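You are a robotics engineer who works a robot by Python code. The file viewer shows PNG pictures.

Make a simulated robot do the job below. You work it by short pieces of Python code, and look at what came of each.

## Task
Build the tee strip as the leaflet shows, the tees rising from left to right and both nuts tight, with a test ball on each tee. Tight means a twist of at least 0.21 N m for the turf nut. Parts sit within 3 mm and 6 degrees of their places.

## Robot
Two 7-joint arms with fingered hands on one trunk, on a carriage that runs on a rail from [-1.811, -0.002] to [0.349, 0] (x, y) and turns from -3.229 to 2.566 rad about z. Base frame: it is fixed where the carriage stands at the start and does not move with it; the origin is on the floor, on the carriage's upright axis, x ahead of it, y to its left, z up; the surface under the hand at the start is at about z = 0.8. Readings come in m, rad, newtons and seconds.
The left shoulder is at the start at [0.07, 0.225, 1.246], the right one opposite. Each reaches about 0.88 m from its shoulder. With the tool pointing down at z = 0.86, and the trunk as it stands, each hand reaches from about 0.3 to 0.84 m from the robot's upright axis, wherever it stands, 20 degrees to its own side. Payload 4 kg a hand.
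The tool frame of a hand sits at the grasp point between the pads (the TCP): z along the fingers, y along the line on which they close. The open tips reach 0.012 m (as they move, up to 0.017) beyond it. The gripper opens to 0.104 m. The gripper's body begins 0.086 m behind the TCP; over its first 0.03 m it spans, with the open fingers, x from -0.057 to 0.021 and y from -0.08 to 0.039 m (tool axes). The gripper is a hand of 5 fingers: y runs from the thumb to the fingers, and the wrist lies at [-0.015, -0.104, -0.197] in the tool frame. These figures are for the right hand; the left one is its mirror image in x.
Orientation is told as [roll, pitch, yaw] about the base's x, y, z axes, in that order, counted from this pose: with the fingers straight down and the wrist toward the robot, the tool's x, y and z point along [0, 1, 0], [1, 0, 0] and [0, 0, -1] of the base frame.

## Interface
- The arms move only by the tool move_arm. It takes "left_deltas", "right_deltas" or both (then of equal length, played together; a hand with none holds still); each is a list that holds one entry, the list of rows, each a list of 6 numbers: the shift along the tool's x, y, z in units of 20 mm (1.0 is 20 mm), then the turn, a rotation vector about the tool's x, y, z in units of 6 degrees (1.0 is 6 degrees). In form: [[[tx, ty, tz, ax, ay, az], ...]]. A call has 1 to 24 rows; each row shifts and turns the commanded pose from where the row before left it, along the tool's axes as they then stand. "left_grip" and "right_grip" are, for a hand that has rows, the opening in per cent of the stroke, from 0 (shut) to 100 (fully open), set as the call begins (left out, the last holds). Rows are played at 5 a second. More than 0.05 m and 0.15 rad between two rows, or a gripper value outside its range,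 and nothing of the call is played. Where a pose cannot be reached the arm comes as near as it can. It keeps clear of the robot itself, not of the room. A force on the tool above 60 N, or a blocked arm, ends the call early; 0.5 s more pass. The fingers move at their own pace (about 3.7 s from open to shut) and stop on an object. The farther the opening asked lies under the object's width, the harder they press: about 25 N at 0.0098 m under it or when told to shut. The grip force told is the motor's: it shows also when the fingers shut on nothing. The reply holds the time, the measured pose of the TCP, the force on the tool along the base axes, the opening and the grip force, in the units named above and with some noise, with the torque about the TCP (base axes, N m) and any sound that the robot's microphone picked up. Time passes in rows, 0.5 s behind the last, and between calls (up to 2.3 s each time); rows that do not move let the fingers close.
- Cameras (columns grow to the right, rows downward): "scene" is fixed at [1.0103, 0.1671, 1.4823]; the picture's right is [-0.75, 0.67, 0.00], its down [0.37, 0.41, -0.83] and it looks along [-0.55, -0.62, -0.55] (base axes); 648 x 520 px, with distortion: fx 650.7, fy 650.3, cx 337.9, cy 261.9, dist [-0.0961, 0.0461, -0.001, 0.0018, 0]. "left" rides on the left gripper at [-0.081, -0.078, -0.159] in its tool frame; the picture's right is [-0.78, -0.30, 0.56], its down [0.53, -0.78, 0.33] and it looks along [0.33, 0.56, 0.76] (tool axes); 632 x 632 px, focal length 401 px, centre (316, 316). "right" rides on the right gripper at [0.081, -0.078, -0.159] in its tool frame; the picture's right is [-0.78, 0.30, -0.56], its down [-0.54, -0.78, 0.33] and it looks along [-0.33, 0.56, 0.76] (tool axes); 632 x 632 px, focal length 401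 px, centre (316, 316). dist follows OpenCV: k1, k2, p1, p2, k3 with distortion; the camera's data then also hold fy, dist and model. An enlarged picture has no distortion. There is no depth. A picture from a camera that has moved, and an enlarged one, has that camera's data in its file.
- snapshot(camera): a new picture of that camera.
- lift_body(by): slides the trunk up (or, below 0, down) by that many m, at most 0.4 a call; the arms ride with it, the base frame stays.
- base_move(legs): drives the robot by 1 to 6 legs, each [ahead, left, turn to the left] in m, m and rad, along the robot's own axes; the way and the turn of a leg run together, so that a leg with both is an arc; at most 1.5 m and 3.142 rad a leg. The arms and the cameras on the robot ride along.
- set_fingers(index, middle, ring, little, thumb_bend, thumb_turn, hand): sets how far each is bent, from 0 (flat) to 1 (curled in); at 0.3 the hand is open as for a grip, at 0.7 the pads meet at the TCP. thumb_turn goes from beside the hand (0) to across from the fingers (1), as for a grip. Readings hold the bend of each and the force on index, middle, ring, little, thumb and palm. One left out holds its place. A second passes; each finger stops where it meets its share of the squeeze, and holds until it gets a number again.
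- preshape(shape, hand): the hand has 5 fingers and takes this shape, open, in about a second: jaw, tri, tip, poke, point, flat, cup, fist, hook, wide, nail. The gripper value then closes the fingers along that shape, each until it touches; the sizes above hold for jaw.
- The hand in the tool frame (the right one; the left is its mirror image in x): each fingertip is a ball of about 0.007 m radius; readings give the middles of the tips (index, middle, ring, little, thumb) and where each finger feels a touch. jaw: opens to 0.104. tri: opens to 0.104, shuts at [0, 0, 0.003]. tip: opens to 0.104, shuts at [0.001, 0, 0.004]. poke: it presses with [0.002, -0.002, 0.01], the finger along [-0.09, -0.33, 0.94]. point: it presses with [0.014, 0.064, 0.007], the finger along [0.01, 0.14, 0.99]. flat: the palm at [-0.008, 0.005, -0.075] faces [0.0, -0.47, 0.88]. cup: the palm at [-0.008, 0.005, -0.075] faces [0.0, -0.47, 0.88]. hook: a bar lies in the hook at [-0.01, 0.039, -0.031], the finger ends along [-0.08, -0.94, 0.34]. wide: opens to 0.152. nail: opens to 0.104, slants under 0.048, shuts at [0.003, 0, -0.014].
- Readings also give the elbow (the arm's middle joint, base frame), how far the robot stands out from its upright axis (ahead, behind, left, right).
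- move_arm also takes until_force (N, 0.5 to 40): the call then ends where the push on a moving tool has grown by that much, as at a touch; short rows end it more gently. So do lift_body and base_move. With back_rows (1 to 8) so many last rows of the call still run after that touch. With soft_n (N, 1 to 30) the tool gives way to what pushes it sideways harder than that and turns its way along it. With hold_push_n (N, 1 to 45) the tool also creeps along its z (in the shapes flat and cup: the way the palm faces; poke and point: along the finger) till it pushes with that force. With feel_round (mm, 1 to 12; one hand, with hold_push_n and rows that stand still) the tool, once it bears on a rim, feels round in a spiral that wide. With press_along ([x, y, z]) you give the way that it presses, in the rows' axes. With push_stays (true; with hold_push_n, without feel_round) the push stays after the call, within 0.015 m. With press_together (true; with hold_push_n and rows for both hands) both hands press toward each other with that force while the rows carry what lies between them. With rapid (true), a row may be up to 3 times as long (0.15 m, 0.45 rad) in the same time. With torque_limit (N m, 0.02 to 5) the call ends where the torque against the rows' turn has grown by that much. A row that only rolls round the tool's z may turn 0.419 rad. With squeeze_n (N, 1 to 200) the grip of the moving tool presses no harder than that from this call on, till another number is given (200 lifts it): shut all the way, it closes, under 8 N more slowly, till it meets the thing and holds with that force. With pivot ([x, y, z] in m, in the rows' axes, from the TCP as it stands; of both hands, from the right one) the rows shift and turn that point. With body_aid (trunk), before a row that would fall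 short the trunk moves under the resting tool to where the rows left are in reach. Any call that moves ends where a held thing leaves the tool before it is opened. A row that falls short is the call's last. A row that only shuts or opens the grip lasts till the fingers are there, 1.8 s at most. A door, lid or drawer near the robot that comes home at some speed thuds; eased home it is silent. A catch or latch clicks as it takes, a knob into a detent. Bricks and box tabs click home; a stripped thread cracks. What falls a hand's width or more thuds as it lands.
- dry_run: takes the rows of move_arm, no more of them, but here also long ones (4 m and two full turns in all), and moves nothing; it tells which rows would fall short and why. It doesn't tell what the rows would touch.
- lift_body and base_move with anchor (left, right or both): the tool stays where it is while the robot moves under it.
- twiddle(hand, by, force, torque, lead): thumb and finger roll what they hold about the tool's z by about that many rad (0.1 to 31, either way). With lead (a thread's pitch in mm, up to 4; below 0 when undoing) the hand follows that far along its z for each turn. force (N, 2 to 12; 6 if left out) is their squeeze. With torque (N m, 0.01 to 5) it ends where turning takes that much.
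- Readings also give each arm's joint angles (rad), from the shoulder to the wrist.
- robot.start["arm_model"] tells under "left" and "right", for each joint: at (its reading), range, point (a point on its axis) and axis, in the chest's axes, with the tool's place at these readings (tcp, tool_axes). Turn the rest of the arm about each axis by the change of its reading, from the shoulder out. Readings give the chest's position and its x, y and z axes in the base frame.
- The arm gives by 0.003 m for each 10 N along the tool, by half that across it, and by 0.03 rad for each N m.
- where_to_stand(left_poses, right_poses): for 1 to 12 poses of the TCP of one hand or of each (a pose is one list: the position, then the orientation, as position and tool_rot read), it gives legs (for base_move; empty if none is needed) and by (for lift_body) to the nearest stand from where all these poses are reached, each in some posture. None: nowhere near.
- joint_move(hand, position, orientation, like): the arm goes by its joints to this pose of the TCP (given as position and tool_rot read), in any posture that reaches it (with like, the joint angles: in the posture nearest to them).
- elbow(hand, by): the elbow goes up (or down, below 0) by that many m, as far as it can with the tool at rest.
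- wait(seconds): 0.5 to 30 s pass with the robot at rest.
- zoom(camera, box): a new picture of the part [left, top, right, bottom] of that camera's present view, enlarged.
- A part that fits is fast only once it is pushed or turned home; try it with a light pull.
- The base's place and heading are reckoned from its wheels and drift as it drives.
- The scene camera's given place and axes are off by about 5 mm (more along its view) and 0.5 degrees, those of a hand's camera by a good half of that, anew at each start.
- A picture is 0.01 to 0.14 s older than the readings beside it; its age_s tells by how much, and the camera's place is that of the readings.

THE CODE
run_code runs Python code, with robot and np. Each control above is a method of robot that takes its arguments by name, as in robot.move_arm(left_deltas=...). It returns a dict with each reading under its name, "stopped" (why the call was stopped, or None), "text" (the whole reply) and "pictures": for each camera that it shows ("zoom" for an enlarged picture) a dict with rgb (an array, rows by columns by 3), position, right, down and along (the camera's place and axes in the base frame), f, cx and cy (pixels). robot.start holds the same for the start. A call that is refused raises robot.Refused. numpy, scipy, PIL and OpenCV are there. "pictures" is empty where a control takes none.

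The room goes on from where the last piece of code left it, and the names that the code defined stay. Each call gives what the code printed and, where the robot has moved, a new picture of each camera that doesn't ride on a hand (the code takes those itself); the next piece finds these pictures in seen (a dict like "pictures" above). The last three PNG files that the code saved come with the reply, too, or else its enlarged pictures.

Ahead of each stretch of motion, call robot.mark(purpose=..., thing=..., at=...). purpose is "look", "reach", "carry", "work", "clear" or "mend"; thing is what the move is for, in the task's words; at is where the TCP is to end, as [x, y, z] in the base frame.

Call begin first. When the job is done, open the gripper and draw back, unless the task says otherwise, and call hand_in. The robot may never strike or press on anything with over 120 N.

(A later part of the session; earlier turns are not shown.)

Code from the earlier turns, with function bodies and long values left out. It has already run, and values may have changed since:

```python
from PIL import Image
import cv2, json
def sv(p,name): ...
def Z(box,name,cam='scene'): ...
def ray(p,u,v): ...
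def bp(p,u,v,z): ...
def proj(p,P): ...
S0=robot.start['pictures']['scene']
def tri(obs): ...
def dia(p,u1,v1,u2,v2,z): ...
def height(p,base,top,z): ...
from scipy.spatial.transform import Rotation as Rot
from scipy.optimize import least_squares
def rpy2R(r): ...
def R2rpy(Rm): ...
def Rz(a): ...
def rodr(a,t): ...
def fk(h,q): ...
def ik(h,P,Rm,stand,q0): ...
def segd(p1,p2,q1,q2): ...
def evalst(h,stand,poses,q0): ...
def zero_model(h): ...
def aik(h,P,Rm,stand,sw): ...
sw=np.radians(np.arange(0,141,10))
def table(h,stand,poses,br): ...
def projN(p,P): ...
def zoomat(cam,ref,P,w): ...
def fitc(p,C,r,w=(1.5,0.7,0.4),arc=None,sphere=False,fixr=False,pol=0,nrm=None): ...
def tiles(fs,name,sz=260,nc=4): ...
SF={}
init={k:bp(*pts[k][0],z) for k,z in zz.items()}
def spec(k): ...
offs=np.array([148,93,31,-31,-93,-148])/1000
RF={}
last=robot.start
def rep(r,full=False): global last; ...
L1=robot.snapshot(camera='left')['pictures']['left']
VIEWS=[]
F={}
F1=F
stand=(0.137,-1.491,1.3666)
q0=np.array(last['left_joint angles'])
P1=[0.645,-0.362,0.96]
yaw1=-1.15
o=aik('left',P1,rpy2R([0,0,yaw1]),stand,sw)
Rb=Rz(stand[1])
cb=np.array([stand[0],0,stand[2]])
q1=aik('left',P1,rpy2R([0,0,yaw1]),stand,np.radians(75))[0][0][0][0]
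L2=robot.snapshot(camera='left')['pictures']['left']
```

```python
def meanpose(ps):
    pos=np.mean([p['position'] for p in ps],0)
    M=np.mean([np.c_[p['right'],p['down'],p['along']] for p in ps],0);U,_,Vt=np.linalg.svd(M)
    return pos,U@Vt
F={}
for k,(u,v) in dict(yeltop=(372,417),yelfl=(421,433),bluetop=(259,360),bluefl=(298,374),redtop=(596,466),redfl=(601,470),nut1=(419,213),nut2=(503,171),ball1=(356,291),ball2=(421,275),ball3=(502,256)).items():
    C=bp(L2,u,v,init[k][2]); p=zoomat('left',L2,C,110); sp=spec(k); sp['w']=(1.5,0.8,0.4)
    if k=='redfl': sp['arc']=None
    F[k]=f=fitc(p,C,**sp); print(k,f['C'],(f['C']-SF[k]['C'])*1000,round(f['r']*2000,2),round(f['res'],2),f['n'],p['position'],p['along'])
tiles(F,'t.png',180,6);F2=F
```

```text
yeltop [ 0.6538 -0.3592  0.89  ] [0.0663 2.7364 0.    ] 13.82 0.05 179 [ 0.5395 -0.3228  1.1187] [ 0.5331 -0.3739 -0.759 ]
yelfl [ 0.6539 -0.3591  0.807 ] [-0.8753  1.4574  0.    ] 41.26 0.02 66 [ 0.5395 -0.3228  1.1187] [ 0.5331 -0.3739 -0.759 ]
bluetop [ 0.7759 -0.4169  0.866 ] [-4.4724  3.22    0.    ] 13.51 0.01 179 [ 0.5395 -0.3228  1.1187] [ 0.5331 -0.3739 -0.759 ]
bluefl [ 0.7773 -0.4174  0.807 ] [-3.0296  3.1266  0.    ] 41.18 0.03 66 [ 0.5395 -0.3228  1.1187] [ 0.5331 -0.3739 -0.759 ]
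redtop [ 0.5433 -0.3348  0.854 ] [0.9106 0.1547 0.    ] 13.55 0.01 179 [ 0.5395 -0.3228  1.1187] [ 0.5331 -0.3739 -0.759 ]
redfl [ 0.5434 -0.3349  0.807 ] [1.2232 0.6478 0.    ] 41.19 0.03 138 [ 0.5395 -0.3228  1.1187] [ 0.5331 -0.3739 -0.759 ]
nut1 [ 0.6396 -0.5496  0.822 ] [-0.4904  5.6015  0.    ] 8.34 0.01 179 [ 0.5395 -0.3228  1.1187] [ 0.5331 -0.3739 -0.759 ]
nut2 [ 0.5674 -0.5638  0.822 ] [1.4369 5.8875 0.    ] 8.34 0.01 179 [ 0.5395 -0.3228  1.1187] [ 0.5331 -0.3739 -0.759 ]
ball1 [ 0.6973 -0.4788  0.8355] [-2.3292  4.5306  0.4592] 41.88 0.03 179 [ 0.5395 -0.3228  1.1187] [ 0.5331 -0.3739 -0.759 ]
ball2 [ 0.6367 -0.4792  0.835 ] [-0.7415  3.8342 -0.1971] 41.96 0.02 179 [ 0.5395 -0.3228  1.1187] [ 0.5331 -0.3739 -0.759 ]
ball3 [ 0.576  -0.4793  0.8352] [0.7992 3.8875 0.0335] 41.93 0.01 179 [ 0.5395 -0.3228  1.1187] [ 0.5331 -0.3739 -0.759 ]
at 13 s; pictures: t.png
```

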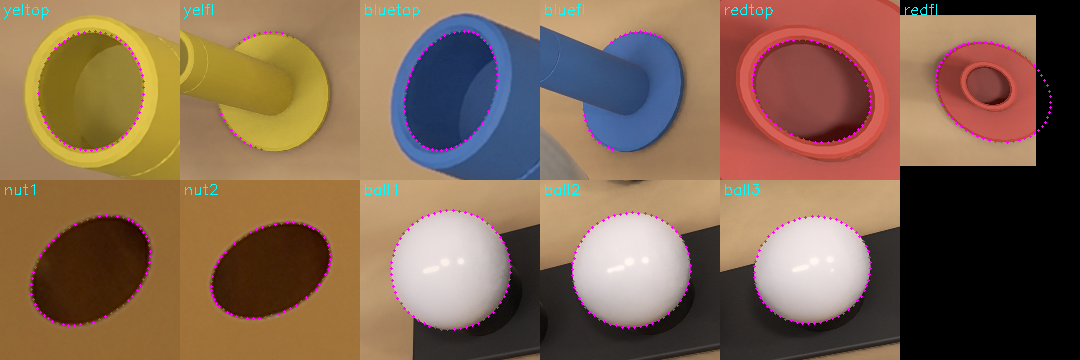

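```python
VIEWS.append(('left',1,F2))
TH=dict(red=.050,blue=.062,white=.075,yel=.088)
def mkpar():
    P={}
    P['zt']=np.array([.802]);P['dtop']=np.array([0.]);P['hf']=np.array([.003]);P['zball']=np.array([.832]);P['znut']=np.array([.819]);P['hstud']=np.array([.039])
    for t in TH:P[t]=SF[t+'fl']['C'][:2].copy()
    for k in ('ball1','ball2','ball3','ball4','nut1','nut2'):P[k]=SF[k]['C'][:2].copy()
    P['base']=np.array([.239,-.367,0,.818]);P['b']=np.array([.2523,-.5615,.03,.823]);P['g']=np.array([.2155,-.4638,-.018,.831])
    for c in ('scene','right','left'):P[c]=np.zeros(6)
    return P
def lm(P):
    Lm={}
    for t in TH:
        Lm[t+'top']=np.r_[P[t],P['zt']+TH[t]+P['dtop']];Lm[t+'fl']=np.r_[P[t],P['zt']+P['hf']]
    for i in '1234':Lm['ball'+i]=np.r_[P['ball'+i],P['zball']]
    for i in '12':Lm['nut'+i]=np.r_[P['nut'+i],P['znut']]
    def al(b,o,dz=0):return np.array([b[0]+o*np.cos(b[2]),b[1]+o*np.sin(b[2]),b[3]+dz])
    for i,o in enumerate(offs):
        Lm['bh%d'%i]=al(P['b'],o);Lm['gh%d'%i]=al(P['g'],o)
        if 0<i<5:Lm['rec%d'%i]=al(P['base'],o)
    Lm['studLtop']=al(P['base'],.148,P['hstud'][0]);Lm['studRtop']=al(P['base'],-.148,P['hstud'][0])
    return Lm
def corr(pos,M,c): return pos+M@c[:3], M@Rot.from_rotvec(c[3:]).as_matrix()
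def BA(verbose=True):
    global PAR,LM
    P=mkpar(); data=[]
    for i,(cam,fr,F) in enumerate(VIEWS):
        if not F: continue
        pos,M=meanpose([f['p'] for f in F.values()])
        ks=list(F); d=np.array([np.r_[(F[k]['uv']-[F[k]['p']['cx'],F[k]['p']['cy']])/F[k]['p']['f'],1] for k in ks]); d/=np.linalg.norm(d,axis=1)[:,None]
        sg=np.array([0.0003 if k.endswith('fl') else 0.00012 for k in ks])
        if cam=='left':P['v%d'%i]=np.zeros(6)
        data.append((i,cam,pos,M,ks,d,sg))
    keys=list(P);sz=np.cumsum([0]+[len(P[k]) for k in keys])
    def un(x):return {k:x[sz[j]:sz[j+1]] for j,k in enumerate(keys)}
    def f(x,det=False):
        Q=un(x);Lm=lm(Q);res=[]
        for i,cam,pos,M,ks,d,sg in data:
            p_,M_=corr(pos,M,Q[cam])
            if cam=='left':
                p_,M_=corr(p_,M_,Q['v%d'%i]);res.append(Q['v%d'%i]/np.r_[[.0004]*3,[.0012]*3])
            q=(np.array([Lm[k] for k in ks])-p_)@M_; e=q-d*np.sum(q*d,1)[:,None]; res.append((e/sg[:,None]).ravel())
            if det: 
                n=np.linalg.norm(e,axis=1)*1000; print(i,cam,len(ks),'rms %.2f max %.2f %s'%(np.sqrt((n**2).mean()),n.max(),ks[n.argmax()]), (Q['v%d'%i]*1000).round(1) if cam=='left' else '')
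        res+=[Q['scene']/np.r_[.007,.007,.012,[.01]*3],Q['right']/np.r_[[.004]*3,[.007]*3],Q['left']/np.r_[[.003]*3,[.005]*3],Q['dtop']/.0005]
        return np.concatenate(res)
    so=least_squares(f,np.concatenate([P[k] for k in keys]),x_scale=1e-3,loss='soft_l1',f_scale=2)
    PAR=un(so.x);LM=lm(PAR); sd=un(np.sqrt(np.diag(np.linalg.inv(so.jac.T@so.jac))))
    if verbose:
        f(so.x,True)
        for k in keys:
            if k[0]!='v':print(k,(PAR[k]*1000).round(1),'+-',(sd[k]*1000).round(1))
BA()
def cp(p,cam):
    pos,M=corr(*meanpose([p]),PAR[cam]);q=dict(p);q.update(position=pos,right=M[:,0],down=M[:,1],along=M[:,2]);return q
```

```text
0 scene 32 rms 0.06 max 0.10 bh4 
1 right 23 rms 0.04 max 0.07 yelfl 
2 left 7 rms 0.07 max 0.15 bh5 [ 0.1  0.3  0.5 -0.5  0.4 -0.7]
3 left 11 rms 0.04 max 0.09 bluefl [-0.1 -0.3 -0.5  0.6 -0.2  0.7]
zt [799.8] +- [2.5]
dtop [0.] +- [0.5]
hf [3.5] +- [0.5]
zball [830.7] +- [2.4]
znut [817.5] +- [2.4]
hstud [39.3] +- [0.1]
red [ 542.3 -333.9] +- [2.1 2. ]
blue [ 779.6 -418.1] +- [2.2 2.3]
white [ 493.9 -403.2] +- [2.2 2. ]
yel [ 654.5 -358.8] +- [2.2 2.1]
ball1 [ 699.2 -481.3] +- [2.3 2.2]
ball2 [ 637.3 -481.3] +- [2.3 2.1]
ball3 [ 575.3 -481.4] +- [2.3 2.1]
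ball4 [ 513.3 -481.5] +- [2.3 2. ]
nut1 [ 640.  -553.1] +- [2.4 2.1]
nut2 [ 566.4 -567.5] +- [2.4 2.1]
base [ 239.3 -366.8    1.1  816. ] +- [2.1 1.8 2.2 2.4]
b [ 251.6 -562.2   31.7  819.5] +- [2.4 1.8 2.1 2.4]
g [ 214.4 -464.8  -16.6  827.5] +- [2.2 1.8 2.2 2.4]
scene [ 1.7  2.8  5.3 -1.8 -1.2 -1.9] +- [2.4 2.5 2.4 1.  1.9 1.3]
right [-3.4  0.  -2.4 -1.4 -3.2  1.5] +- [2.  2.2 2.2 1.4 1.2 1.7]
left [-0.1  1.2 -1.3  1.6  2.1 -0.3] +- [2.3 2.1 2.2 1.6 1.6 2. ]
at 13 s; pictures: none, as the robot has not moved
```

```python
def pose(r=None):
    r=r or last; return np.array(r['left_position']),rpy2R(r['left_tool_rot'])
def tipsW(r=None):
    r=r or last; p,Rm=pose(r); return np.array(r['left_fingertips'])@Rm.T+p
def overlay(p,cam,Ps,name,rad=.007):
    q=cp(p,cam);im=p['rgb'].copy()
    for P in Ps:
        v=P-q['position'];n=v/np.linalg.norm(v);e1=np.cross(n,q['down']);e1/=np.linalg.norm(e1);e2=np.cross(n,e1);a=np.linspace(0,6.28,40)[:,None]
        for c in np.vstack([projN(q,P+rad*(np.cos(a)*e1+np.sin(a)*e2)),projN(q,P)]): cv2.circle(im,(int(round(c[0])),int(round(c[1]))),1,(0,255,0),-1)
    Image.fromarray(im).save(name)
T=tipsW()
overlay(zoomat('scene',S0,pose()[0]+[0,0,.02],130),'scene',T,'a.png')
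overlay(zoomat('left',L2,T[0],110),'left',T,'b.png')
overlay(zoomat('left',L2,T[4],110),'left',T,'c.png')
```

```text
at 13 s; pictures: a.png, b.png, c.png
```

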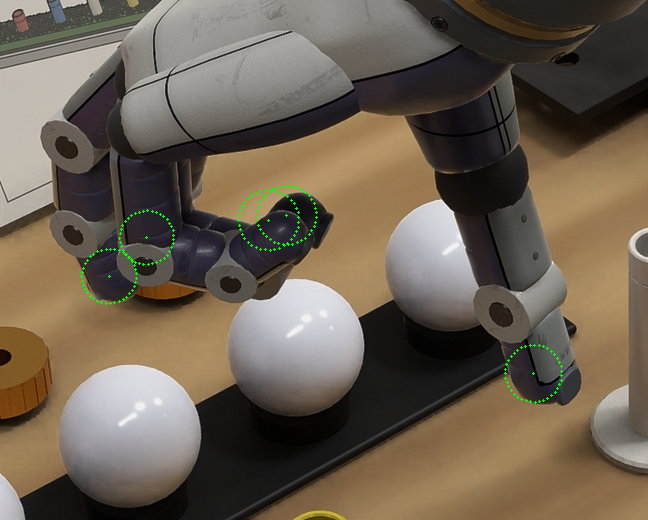

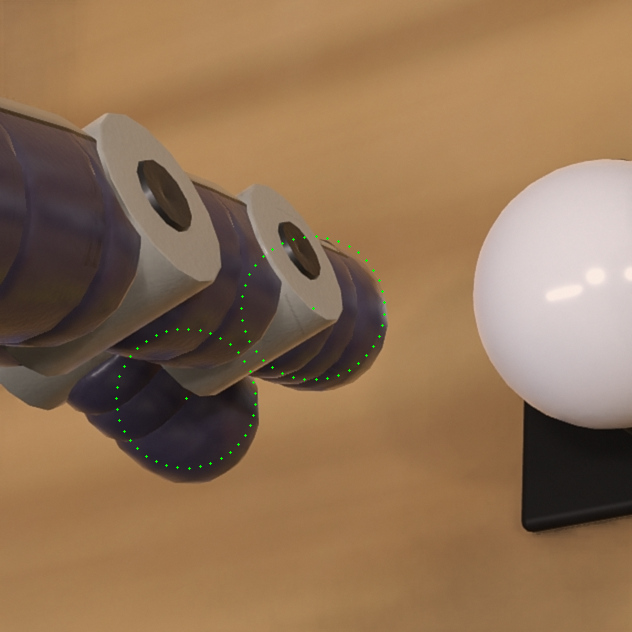

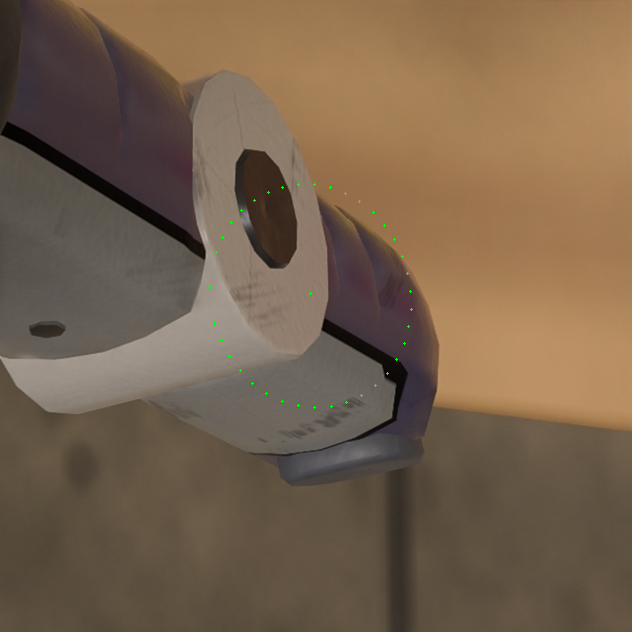

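```python
from scipy.spatial.transform import Slerp
from scipy.ndimage import gaussian_filter1d
CMD=[np.array(P1,float),rpy2R([0,0,yaw1])]
def rows_from(poses,start):
    p,Rm=start;rows=[]
    for q,Q in poses:
        rows.append(np.r_[Rm.T@(q-p)/0.02,np.degrees(Rot.from_matrix(Rm.T@Q).as_rotvec())/6].tolist());p,Rm=q,Q
    return rows
def plan(wps,Rend=None,n=None,vmax=0.042,blend=0.03,rs=(0,1),ease=True):
    p0,Ra=CMD; Rend=Ra if Rend is None else Rend
    W=[p0]+[np.array(w,float) for w in wps]; pts=[W[0]]
    for i in range(1,len(W)-1):
        a,b,c=W[i-1],W[i],W[i+1]; la,lc=np.linalg.norm(b-a),np.linalg.norm(c-b)
        A=b+(a-b)*min(blend/la,0.5);C=b+(c-b)*min(blend/lc,0.5)
        pts+=[(1-t)**2*A+2*t*(1-t)*b+t*t*C for t in np.linspace(0,1,12)]
    pts=np.array(pts+[W[-1]]); s=np.r_[0,np.cumsum(np.linalg.norm(np.diff(pts,axis=0),axis=1)+1e-12)]
    rv=Rot.from_matrix(Ra.T@Rend).as_rotvec()
    for m in ([n] if n else range(2,25)):
        t=(np.arange(m)+.5)/m; v=np.minimum(1,np.minimum(t,1-t)/0.22+0.08) if ease else np.ones(m); u=np.cumsum(v)/v.sum()
        ur=np.clip((u-rs[0])/(rs[1]-rs[0]),0,1)
        if np.diff(np.r_[0,u]).max()*s[-1]<=vmax and np.diff(np.r_[0,ur]).max()*np.linalg.norm(rv)<=0.13 and m>=min(24,2+20*np.sqrt(s[-1])): break
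    return [(np.array([np.interp(x*s[-1],s,pts[:,j]) for j in range(3)]),Ra@Rot.from_rotvec(rv*y).as_matrix()) for x,y in zip(u,ur)]
def go(wps,Rend=None,grip=None,n=None,vmax=0.042,blend=0.03,rs=(0,1),ease=True,pre=0,post=0,dry=False,**kw):
    global CMD,LP
    ps=plan(wps,Rend,n,vmax,blend,rs,ease); rows=[[0]*6]*pre+rows_from(ps,CMD)+[[0]*6]*post
    if dry: print(len(rows),robot.dry_run(left_deltas=[rows])['text']); return
    if grip is not None: kw['left_grip']=grip
    r=rep(robot.move_arm(left_deltas=[rows],**kw)); CMD=list(ps[-1])
    p,Rm=pose(r); print('  rows',len(rows),'err mm',((p-CMD[0])*1000).round(1),'rot mrad',(Rot.from_matrix(Rm@CMD[1].T).as_rotvec()*1000).round(1))
    return r
def grip(g,n=1,**kw):
    r=rep(robot.move_arm(left_deltas=[[[0]*6]*n],left_grip=g,**kw)); print('  tips',r['left_fingertips']); return r
def snapL(name='L.png'):
    global LP
    LP=robot.snapshot(camera='left')['pictures']['left']
    if name: sv(LP,name)
    return LP
def Ry(y): return rpy2R([0,0,y])
# fingertip sightings as a constraint on the camera mount
pb=zoomat('left',L2,T[0],110); pos_,M_=meanpose([pb])
TIPOBS=[((T[0]-pos_)@M_,np.array([(315-pb['cx'])/pb['f'],(319-pb['cy'])/pb['f'],1])),((T[1]-pos_)@M_,np.array([(188-pb['cx'])/pb['f'],(411-pb['cy'])/pb['f'],1]))]
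def tipres(c):
    o=[]
    for P,d in TIPOBS:
        d=d/np.linalg.norm(d);q=(P-c[:3])@Rot.from_rotvec(c[3:]).as_matrix();o.append((q-d*(q@d))/.001)
    return np.concatenate(o)
EXTRA=[lambda Q:tipres(Q['left'])]
def BA(verbose=True):
    global PAR,LM
    P=mkpar(); data=[]
    for i,(cam,fr,F) in enumerate(VIEWS):
        if not F: continue
        pos,M=meanpose([f['p'] for f in F.values()])
        ks=list(F); d=np.array([np.r_[(F[k]['uv']-[F[k]['p']['cx'],F[k]['p']['cy']])/F[k]['p']['f'],1] for k in ks]); d/=np.linalg.norm(d,axis=1)[:,None]
        sg=np.array([0.0003 if k.endswith('fl') else 0.00012 for k in ks])
        if cam=='left':P['v%d'%i]=np.zeros(6)
        data.append((i,cam,pos,M,ks,d,sg))
    P.update({k:v.copy() for k,v in PAR.items() if k in P})
    keys=list(P);sz=np.cumsum([0]+[len(P[k]) for k in keys])
    def un(x):return {k:x[sz[j]:sz[j+1]] for j,k in enumerate(keys)}
    def f(x,det=False):
        Q=un(x);Lm=lm(Q);res=[]
        for i,cam,pos,M,ks,d,sg in data:
            p_,M_=corr(pos,M,Q[cam])
            if cam=='left':
                p_,M_=corr(p_,M_,Q['v%d'%i]);res.append(Q['v%d'%i]/np.r_[[.0004]*3,[.0012]*3])
            q=(np.array([Lm[k] for k in ks])-p_)@M_; e=q-d*np.sum(q*d,1)[:,None]; res.append((e/sg[:,None]).ravel())
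            if det and i>=len(VIEWS)-4: 
                n=np.linalg.norm(e,axis=1)*1000; print(i,cam,len(ks),'rms %.2f max %.2f %s'%(np.sqrt((n**2).mean()),n.max(),ks[n.argmax()]), (Q['v%d'%i]*1000).round(1) if cam=='left' else '')
        res+=[Q['scene']/np.r_[.007,.007,.012,[.01]*3],Q['right']/np.r_[[.004]*3,[.007]*3],Q['left']/np.r_[[.003]*3,[.005]*3],Q['dtop']/.0005]+[g(Q) for g in EXTRA]
        return np.concatenate(res)
    so=least_squares(f,np.concatenate([P[k] for k in keys]),x_scale=1e-3,loss='soft_l1',f_scale=2)
    PAR=un(so.x);LM=lm(PAR); sd=un(np.sqrt(np.diag(np.linalg.inv(so.jac.T@so.jac))))
    if verbose:
        f(so.x,True)
        for k in ('zt','base','left'):print(k,(PAR[k]*1000).round(1),'+-',(sd[k]*1000).round(1))
BA()
TOFF=np.array([0.0005,0.001,-0.012])   # tee top in the tool frame
Rg=Ry(-1.25); G=LM['yeltop']-Rg@TOFF; print(G)
robot.mark(purpose='reach',thing='yellow tee',at=G.tolist())
r=go([G+[0,0,0.04],G],Rg,grip=36,n=9)
print(r['pictures'].keys())
snapL(); overlay(zoomat('scene',S0,G,130),'scene',tipsW(),'a.png')
```

```text
0 scene 32 rms 0.06 max 0.10 bh4 
1 right 23 rms 0.04 max 0.07 yelfl 
2 left 7 rms 0.07 max 0.15 bh5 [ 0.1  0.4  0.5 -0.6  0.3 -0.6]
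3 left 11 rms 0.04 max 0.09 bluefl [-0.1 -0.3 -0.6  0.6 -0.2  0.6]
zt [800.5] +- [1.7]
base [ 239.1 -367.5    0.6  816.7] +- [1.2 1.2 1.7 1.6]
left [-0.3  0.2 -1.7  1.9  2.3  0. ] +- [0.8 0.7 2.1 1.4 1.6 1.7]
[ 0.6534 -0.3588  0.8765]
time 15.2 | stopped None | position [0.6533, -0.3568, 0.8784] | tool_rot [0.003, 0.001, -1.249] | ft_force [0.2, 0.7, -0.9] | ft_torque [0.02, 0.03, 0.0] | width 0.0384 | grip_force 0.0 | finger forces [0.1, 0.0, 0.0, 0.0, 0.1, 0.0] | joint angles [-0.506, 1.03, 0.005, 1.784, 0.506, -0.637, 0.717]
  rows 9 err mm [-0.1  2.   1.9] rot mrad [ 1.9 -2.5  1. ]
dict_keys([])
at 15 s; pictures: scene, L.png, a.png
```

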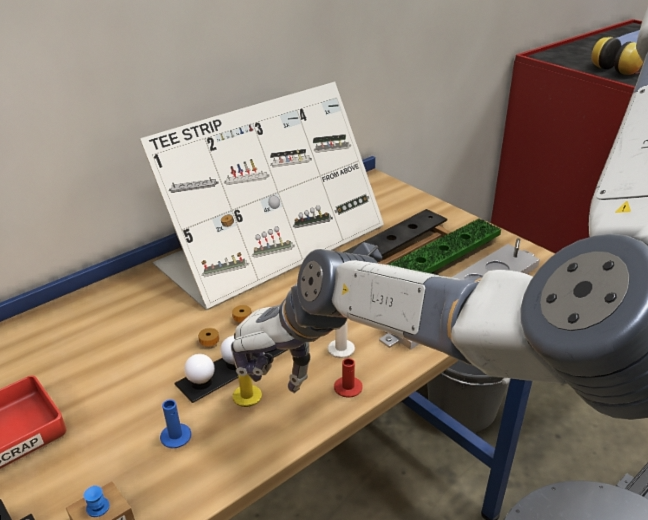

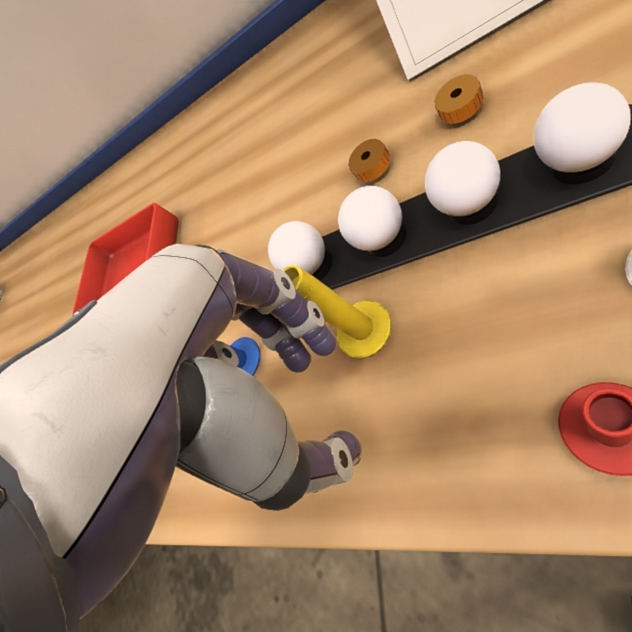

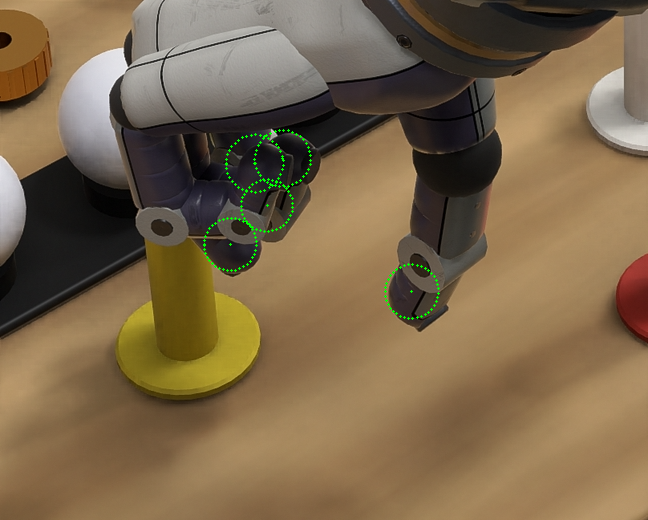

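```python
print(last['text'])
sv_=CMD; CMD=[np.array(P1,float),rpy2R([0,0,yaw1])]
ps=plan([G+[0,0,0.04],G],Rg,9); print(np.array([p for p,_ in ps])); print(np.round(rows_from(ps,CMD),2)); CMD=sv_
L3=LP
C=bp(cp(S0,'scene'),247,395,.804); p=cp(zoomat('scene',S0,C,80),'scene'); f1=fitc(p,C,r=.021,w=(2.5,1,.5),arc=[(70,140),(220,290)])
C=bp(cp(L3,'left'),363,328,.804); p=cp(zoomat('left',L3,C,130),'left'); f2=fitc(p,C,r=.021,w=(2.5,1,.5),arc=[(70,140),(220,290)])
print(f1['C'],f1['r'],f2['C'],f2['r']); tiles(dict(a=f1,b=f2),'t.png',300,2)
Z([250,230,410,390],'a.png','left')
pp,Rm=pose(); print(Rm.T@(f1['C']-pp))
```

```text
time: 15.2
left_position: [0.6533, -0.3568, 0.8784]
left_tool_rot: [0.003, 0.001, -1.249]
left_ft_force: [0.2, 0.7, -0.9]
left_ft_torque: [0.02, 0.03, 0.0]
left_width: 0.0384
left_grip_force: 0.0
left_shape: tri
left_bend: [0.56, 0.55, 0.95, 0.96, 0.55, 1.0]
left_finger forces: [0.1, 0.0, 0.0, 0.0, 0.1, 0.0]
left_fingertips: [[-0.0084, 0.0259, 0.0038], [0.0091, 0.0255, 0.0036], [0.0252, -0.0073, -0.0546], [0.0371, -0.0078, -0.0625], [0.0001, -0.027, 0.003]]
left_joint angles: [-0.506, 1.03, 0.005, 1.784, 0.506, -0.637, 0.717]
left_elbow: [0.6494, 0.0379, 1.2028]
right_position: [-0.2779, -0.3161, 1.166]
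right_tool_rot: [0.001, 0.0, -1.491]
right_ft_force: [-0.9, 0.3, 0.3]
right_ft_torque: [0.0, 0.04, 0.01]
right_width: 0.1035
right_grip_force: 0.1
right_shape: jaw
right_bend: [0.3, 0.3, 0.3, 0.3, 0.3, 0.97]
right_finger forces: [0.0, 0.0, 0.1, 0.0, 0.0, 0.0]
right_fingertips: [[0.0062, 0.0583, 0.0038], [-0.0111, 0.059, 0.0041], [-0.0273, 0.0583, 0.0003], [-0.0436, 0.0572, -0.0194], [0.0001, -0.0585, 0.0023]]
right_joint angles: [0.38, 2.506, -1.133, 2.482, 0.288, -0.023, 1.632]
right_elbow: [-0.3035, -0.0172, 1.6154]
left joints allow a turn about the tool's z of: [0.349, -4.014]
trunk travel left (down, up): [-0.862, 0.078]
robot x, y, heading: [0.1352, -0.0042, -1.491]
stands out: [0.458, 0.297, 0.588, 2.17]
chest position: [0.1363, -0.0002, 1.3667]
chest axes: [[0.0797, -0.9968, 0.0], [0.9968, 0.0797, -0.0001], [0.0, 0.0, 1.0]]
[[ 0.6457 -0.3617  0.9563]
 [ 0.6475 -0.361   0.9468]
 [ 0.6497 -0.3602  0.9356]
 [ 0.6515 -0.3596  0.9243]
 [ 0.6527 -0.3591  0.9129]
 [ 0.6533 -0.3589  0.9014]
 [ 0.6534 -0.3588  0.8899]
 [ 0.6534 -0.3588  0.8803]
 [ 0.6534 -0.3588  0.8765]]
[[ 0.04  0.    0.19  0.    0.    0.04]
 [ 0.1   0.01  0.47  0.    0.    0.11]
 [ 0.11  0.01  0.56  0.    0.    0.13]
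 [ 0.1   0.    0.57  0.    0.    0.13]
 [ 0.07  0.    0.57  0.    0.    0.13]
 [ 0.03  0.    0.57  0.    0.    0.13]
 [ 0.   -0.    0.57  0.    0.    0.13]
 [ 0.    0.    0.48  0.    0.    0.11]
 [ 0.    0.    0.19  0.    0.    0.04]]
[ 0.6632 -0.4171  0.804 ] 0.02096322409509957 [ 0.6631 -0.4171  0.804 ] 0.020991898809594896
[-0.0099  0.0604  0.0743]
at 15 s; pictures: t.png, a.png
```

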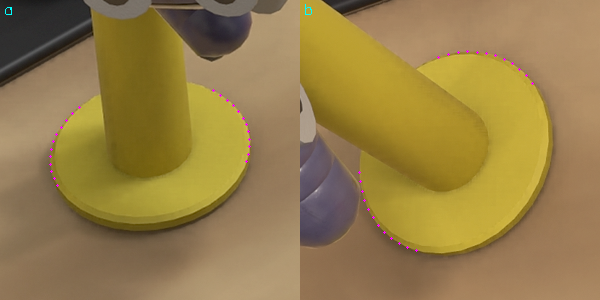

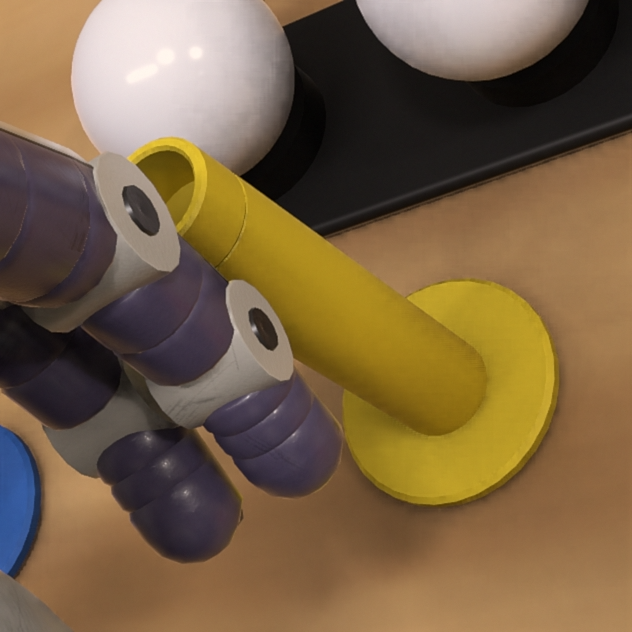

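```python
def observe(cam,ks,ref=None,name='t.png',add=False,tol=2.0):
    ref=ref or (LP if cam=='left' else S0); q=cp(ref,cam); F={};A={}; H,W=ref['rgb'].shape[:2]
    for k in ks:
        C=LM[k]; u,v=proj(q,C); dep=(C-q['position'])@q['along']
        if dep<0.03 or not(8<u<W-8 and 8<v<H-8): continue
        sp=spec(k); w=max(100 if cam=='left' else 80,3.2*sp['r']*q['f']/dep)
        p=zoomat(cam,q,C,w); pc=cp(p,cam)
        if cam=='left': sp['w']=(1.5,0.8,0.4) if not k.startswith('stud') else (0.8,0.5,0.3)
        try: f=fitc(pc,C,**sp)
        except Exception as e: continue
        d=(f['C']-C)*1000; ok=f['res']<(0.09 if k.startswith('rec') else 0.05) and np.linalg.norm(d)<tol and abs(f['r']-SF[k]['r'])<0.0003
        print(k,d.round(1),round(f['r']*2000,2),round(f['res'],2),f['n'],'ok' if ok else 'NO',end='; ')
        f['p']=p;A[k]=f
        if ok:F[k]=f
    print()
    if name and A: tiles(A,name,150,7)
    if add and len(F)>2: VIEWS.append((cam,1,F))
    return F
F=observe('left',['nut1','nut2','ball2','ball3','ball4','redtop'],add=True)
observe('scene',['nut1','nut2','ball1','bluetop','redtop','whitefl'],name='t2.png')
BA()
r=robot.snapshot(camera='left'); print(r.keys(), r.get('left_position'))
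```

```text
nut1 [-0.2 -0.1  0. ] 8.55 0.01 179 ok; nut2 [-0.3 -0.1  0. ] 8.55 0.01 179 ok; ball2 [-0.2 -0.1  0. ] 42.83 0.03 179 ok; ball3 [-0.3 -0.   0. ] 42.84 0.02 179 ok; ball4 [-0.4  0.   0.1] 42.85 0.02 179 ok; redtop [-0.4  0.1  0. ] 13.86 0.01 149 ok; 
nut1 [0.  0.1 0. ] 8.52 0.01 179 ok; nut2 [-0.1 -0.   0. ] 8.51 0.02 179 ok; ball1 [ 0. -0.  0.] 42.64 0.03 179 ok; bluetop [ 0. -0.  0.] 13.82 0.01 179 ok; redtop [-0.  0.  0.] 13.8 0.01 179 ok; whitefl [ 0.1 -0.   0. ] 41.95 0.03 62 ok; 
1 right 23 rms 0.04 max 0.07 yelfl 
2 left 7 rms 0.07 max 0.15 bh5 [ 0.1  0.3  0.4 -0.5  0.3 -0.6]
3 left 11 rms 0.05 max 0.10 bluefl [-0.  -0.3 -0.8  0.6 -0.1  0.6]
4 left 6 rms 0.02 max 0.04 ball2 [-0.1  0.   0.2 -0.   0.   0. ]
zt [800.5] +- [1.7]
base [ 239.  -367.6    1.   816.7] +- [1.2 1.2 1.6 1.6]
left [-0.4  0.2 -1.4  1.6  2.2 -0.2] +- [0.7 0.7 2.  1.2 1.4 1.6]
dict_keys(['stopped', 'text', 'taken', 'pictures']) None
at 15 s; pictures: t.png, t2.png
```

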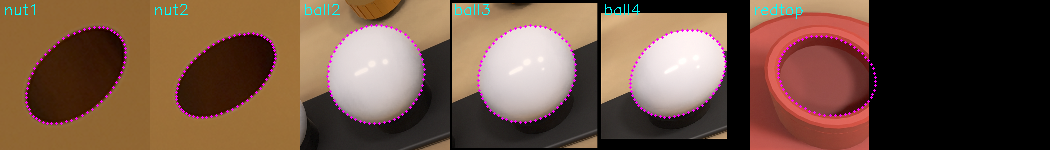

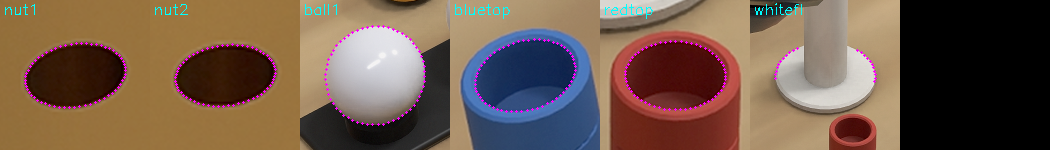

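```python
Ytop=np.array([0.6632,-0.4171,LM['yeltop'][2]])
G=Ytop-Rg@TOFF
CMD=list(pose())
robot.mark(purpose='mend',thing='yellow tee',at=G.tolist())
r=go([CMD[0]+[0,0,0.046],G+[0,0,0.048],G],Rg,n=11,blend=0.02)
snapL(); Z([250,270,410,430],'a.png','left')
def ring(cam,C,name=None,ref=None,**kw):
    ref=ref or (LP if cam=='left' else S0); q=cp(ref,cam); dep=(C-q['position'])@q['along']
    w=max(100 if cam=='left' else 80,3.4*kw['r']*q['f']/dep)
    return fitc(cp(zoomat(cam,q,C,w),cam),C,**kw)
f=ring('left',Ytop,r=.0069);pp,Rm=pose();print(f['C'],f['r'],f['res'],Rm.T@(f['C']-pp))
```

```text
time 17.8 | stopped None | position [0.662, -0.4188, 0.8748] | tool_rot [0.003, 0.001, -1.249] | ft_force [0.2, -1.1, -1.1] | ft_torque [-0.03, 0.01, 0.01] | width 0.0385 | grip_force 0.0 | finger forces [0.0, 0.0, 0.0, 0.0, 0.0, 0.0] | joint angles [-0.187, 1.011, -0.19, 1.625, 0.59, -0.682, 0.62]
  rows 11 err mm [-0.4 -2.5 -1.7] rot mrad [ 1.9 -2.5  1. ]
[ 0.6626 -0.4184  0.8885] 0.006960546646570148 0.028818582214359956 [ 0.0007 -0.0002 -0.0137]
at 18 s; pictures: scene, L.png, a.png
```

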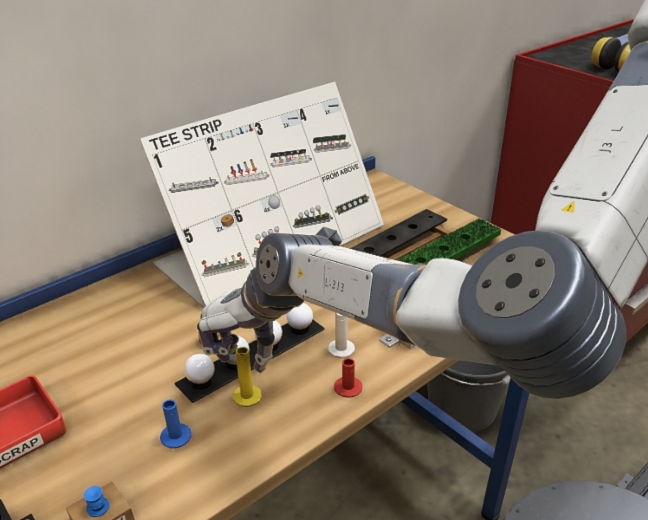

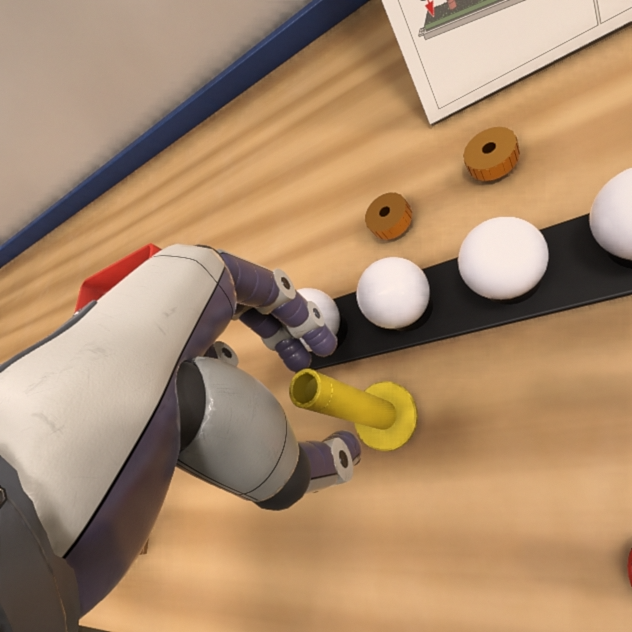

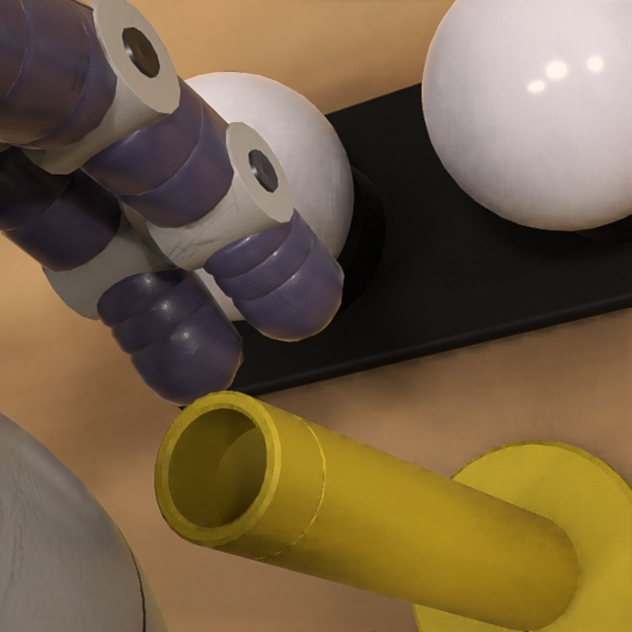

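```python
CMD[0]=G-np.array([-0.0001,0.002,0.0019])
observe('left',['nut1','nut2','ball2','ball3'],add=True,name=None)
robot.mark(purpose='reach',thing='yellow tee',at=G.tolist())
r=grip(0,squeeze_n=8)
snapL()
def teeinhand(t,top,show='t.png'):
    """top: guess of the tee top in the world. uses both cameras where it can"""
    pp,Rm=pose(); out={};fs={}
    for k,C,kw in (('top',top,dict(r=.0069,w=(2.5,1,.4))),('fl',top-[0,0,TH[t]-PAR['hf'][0]],dict(r=.021,w=(2.5,1,.5),arc=[(70,140),(220,290)]))):
        a=ring('left',C,**kw); b=ring('scene',a['C'],**kw); fs[k+'L']=a;fs[k+'S']=b
        P,e=tri([(a['p'],*a['uv']),(b['p'],*b['uv'])])
        print(k,'L',a['C'],'%.2f %.2f'%(a['r']*2000,a['res']),'S',b['C'],'%.2f %.2f'%(b['r']*2000,b['res']),'tri',P,e,'tool',Rm.T@(a['C']-pp))
        out[k]=a['C']
    tiles(fs,show,200,4); return out
o=teeinhand('yel',Ytop)
```

```text
nut1 [-1.  -1.5  0. ] 8.58 0.01 179 ok; nut2 [-1.1 -1.5  0. ] 8.58 0.01 179 ok; ball2 [-1.  -1.3  0.3] 42.86 0.03 179 ok; ball3 [-1.  -1.1  0.5] 42.84 0.02 179 ok; 
time 19.9 | stopped None | position [0.6621, -0.4186, 0.8748] | tool_rot [0.003, 0.0, -1.249] | ft_force [-0.5, 0.1, -0.7] | ft_torque [0.0, 0.0, -0.01] | width 0.0111 | grip_force 6.1 | finger forces [2.8, 3.6, 0.1, 0.0, 5.5, 0.0] | joint angles [-0.188, 1.011, -0.188, 1.625, 0.588, -0.684, 0.62]
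  tips [[-0.0082, 0.0111, 0.0044], [0.0094, 0.0109, 0.0038], [0.0254, -0.0073, -0.0618], [0.0351, -0.0072, -0.0668], [-0.0013, -0.0151, 0.0037]]
top L [ 0.6625 -0.4173  0.8885] 16.08 0.11 S [ 0.6618 -0.4178  0.8885] 15.80 0.11 tri [ 0.6622 -0.4171  0.8891] [0.1, 0.1] tool [ 0.0009 -0.0011 -0.0137]
fl L [ 0.6623 -0.4158  0.804 ] 41.14 0.03 S [ 0.6624 -0.4149  0.804 ] 41.93 0.04 tri [ 0.6622 -0.4156  0.8036] [0.3, 0.3] tool [ 0.0008 -0.0026  0.0708]
at 20 s; pictures: scene, L.png, t.png
```

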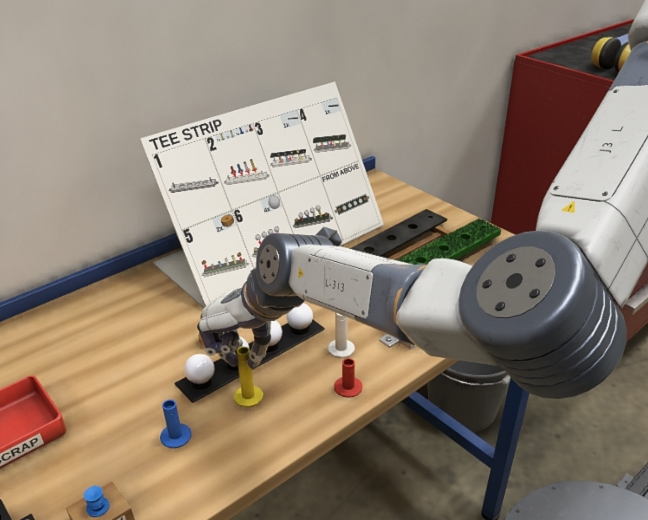

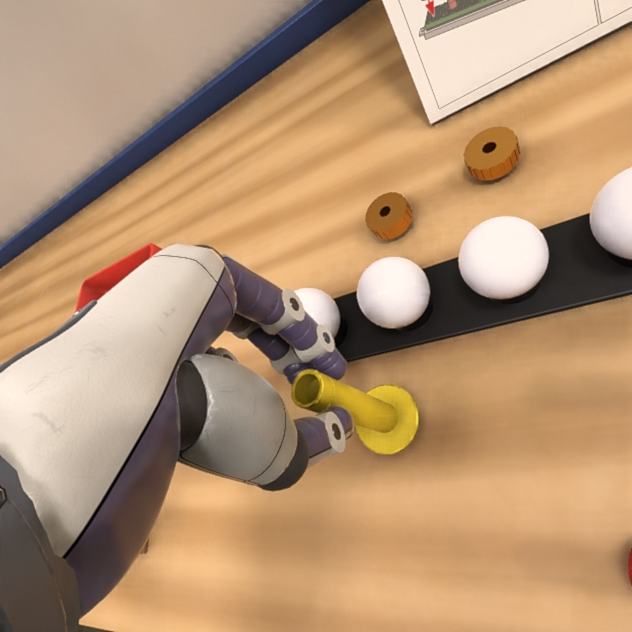

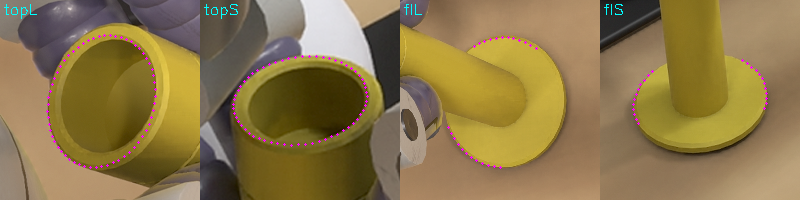

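```python
Rp=Ry(-1.7); bot=np.array([0.0008,-0.003,0.0743])
H=LM['rec4']+[0,0,0.008]-Rp@bot
robot.mark(purpose='carry',thing='yellow tee',at=(H-[0,0,0.0125]).tolist())
w=[np.r_[CMD[0][:2],0.98],np.r_[H[:2],0.975],H]
go(w,Rp,blend=0.08,dry=True)
r=go(w,Rp,blend=0.08)
snapL()
```

```text
20 every row is in reach
left fingertips at the last pose, as now bent (base frame): [[0.135, -0.38, 0.896], [0.152, -0.382, 0.896], [0.171, -0.366, 0.961], [0.182, -0.368, 0.967], [0.146, -0.355, 0.897]]
time 24.4 | stopped None | position [0.1444, -0.3694, 0.9007] | tool_rot [0.001, -0.002, -1.702] | ft_force [0.6, 0.2, 0.9] | ft_torque [0.0, 0.0, 0.0] | width 0.0103 | grip_force 7.8 | finger forces [3.0, 4.7, 0.1, 0.1, 7.3, 0.0] | joint angles [0.112, 0.246, -1.021, 1.983, -0.257, -1.396, 0.853]
  rows 20 err mm [-0.4  1.2  1.7] rot mrad [-2.1 -0.7 -2. ]
at 24 s; pictures: scene, L.png
```

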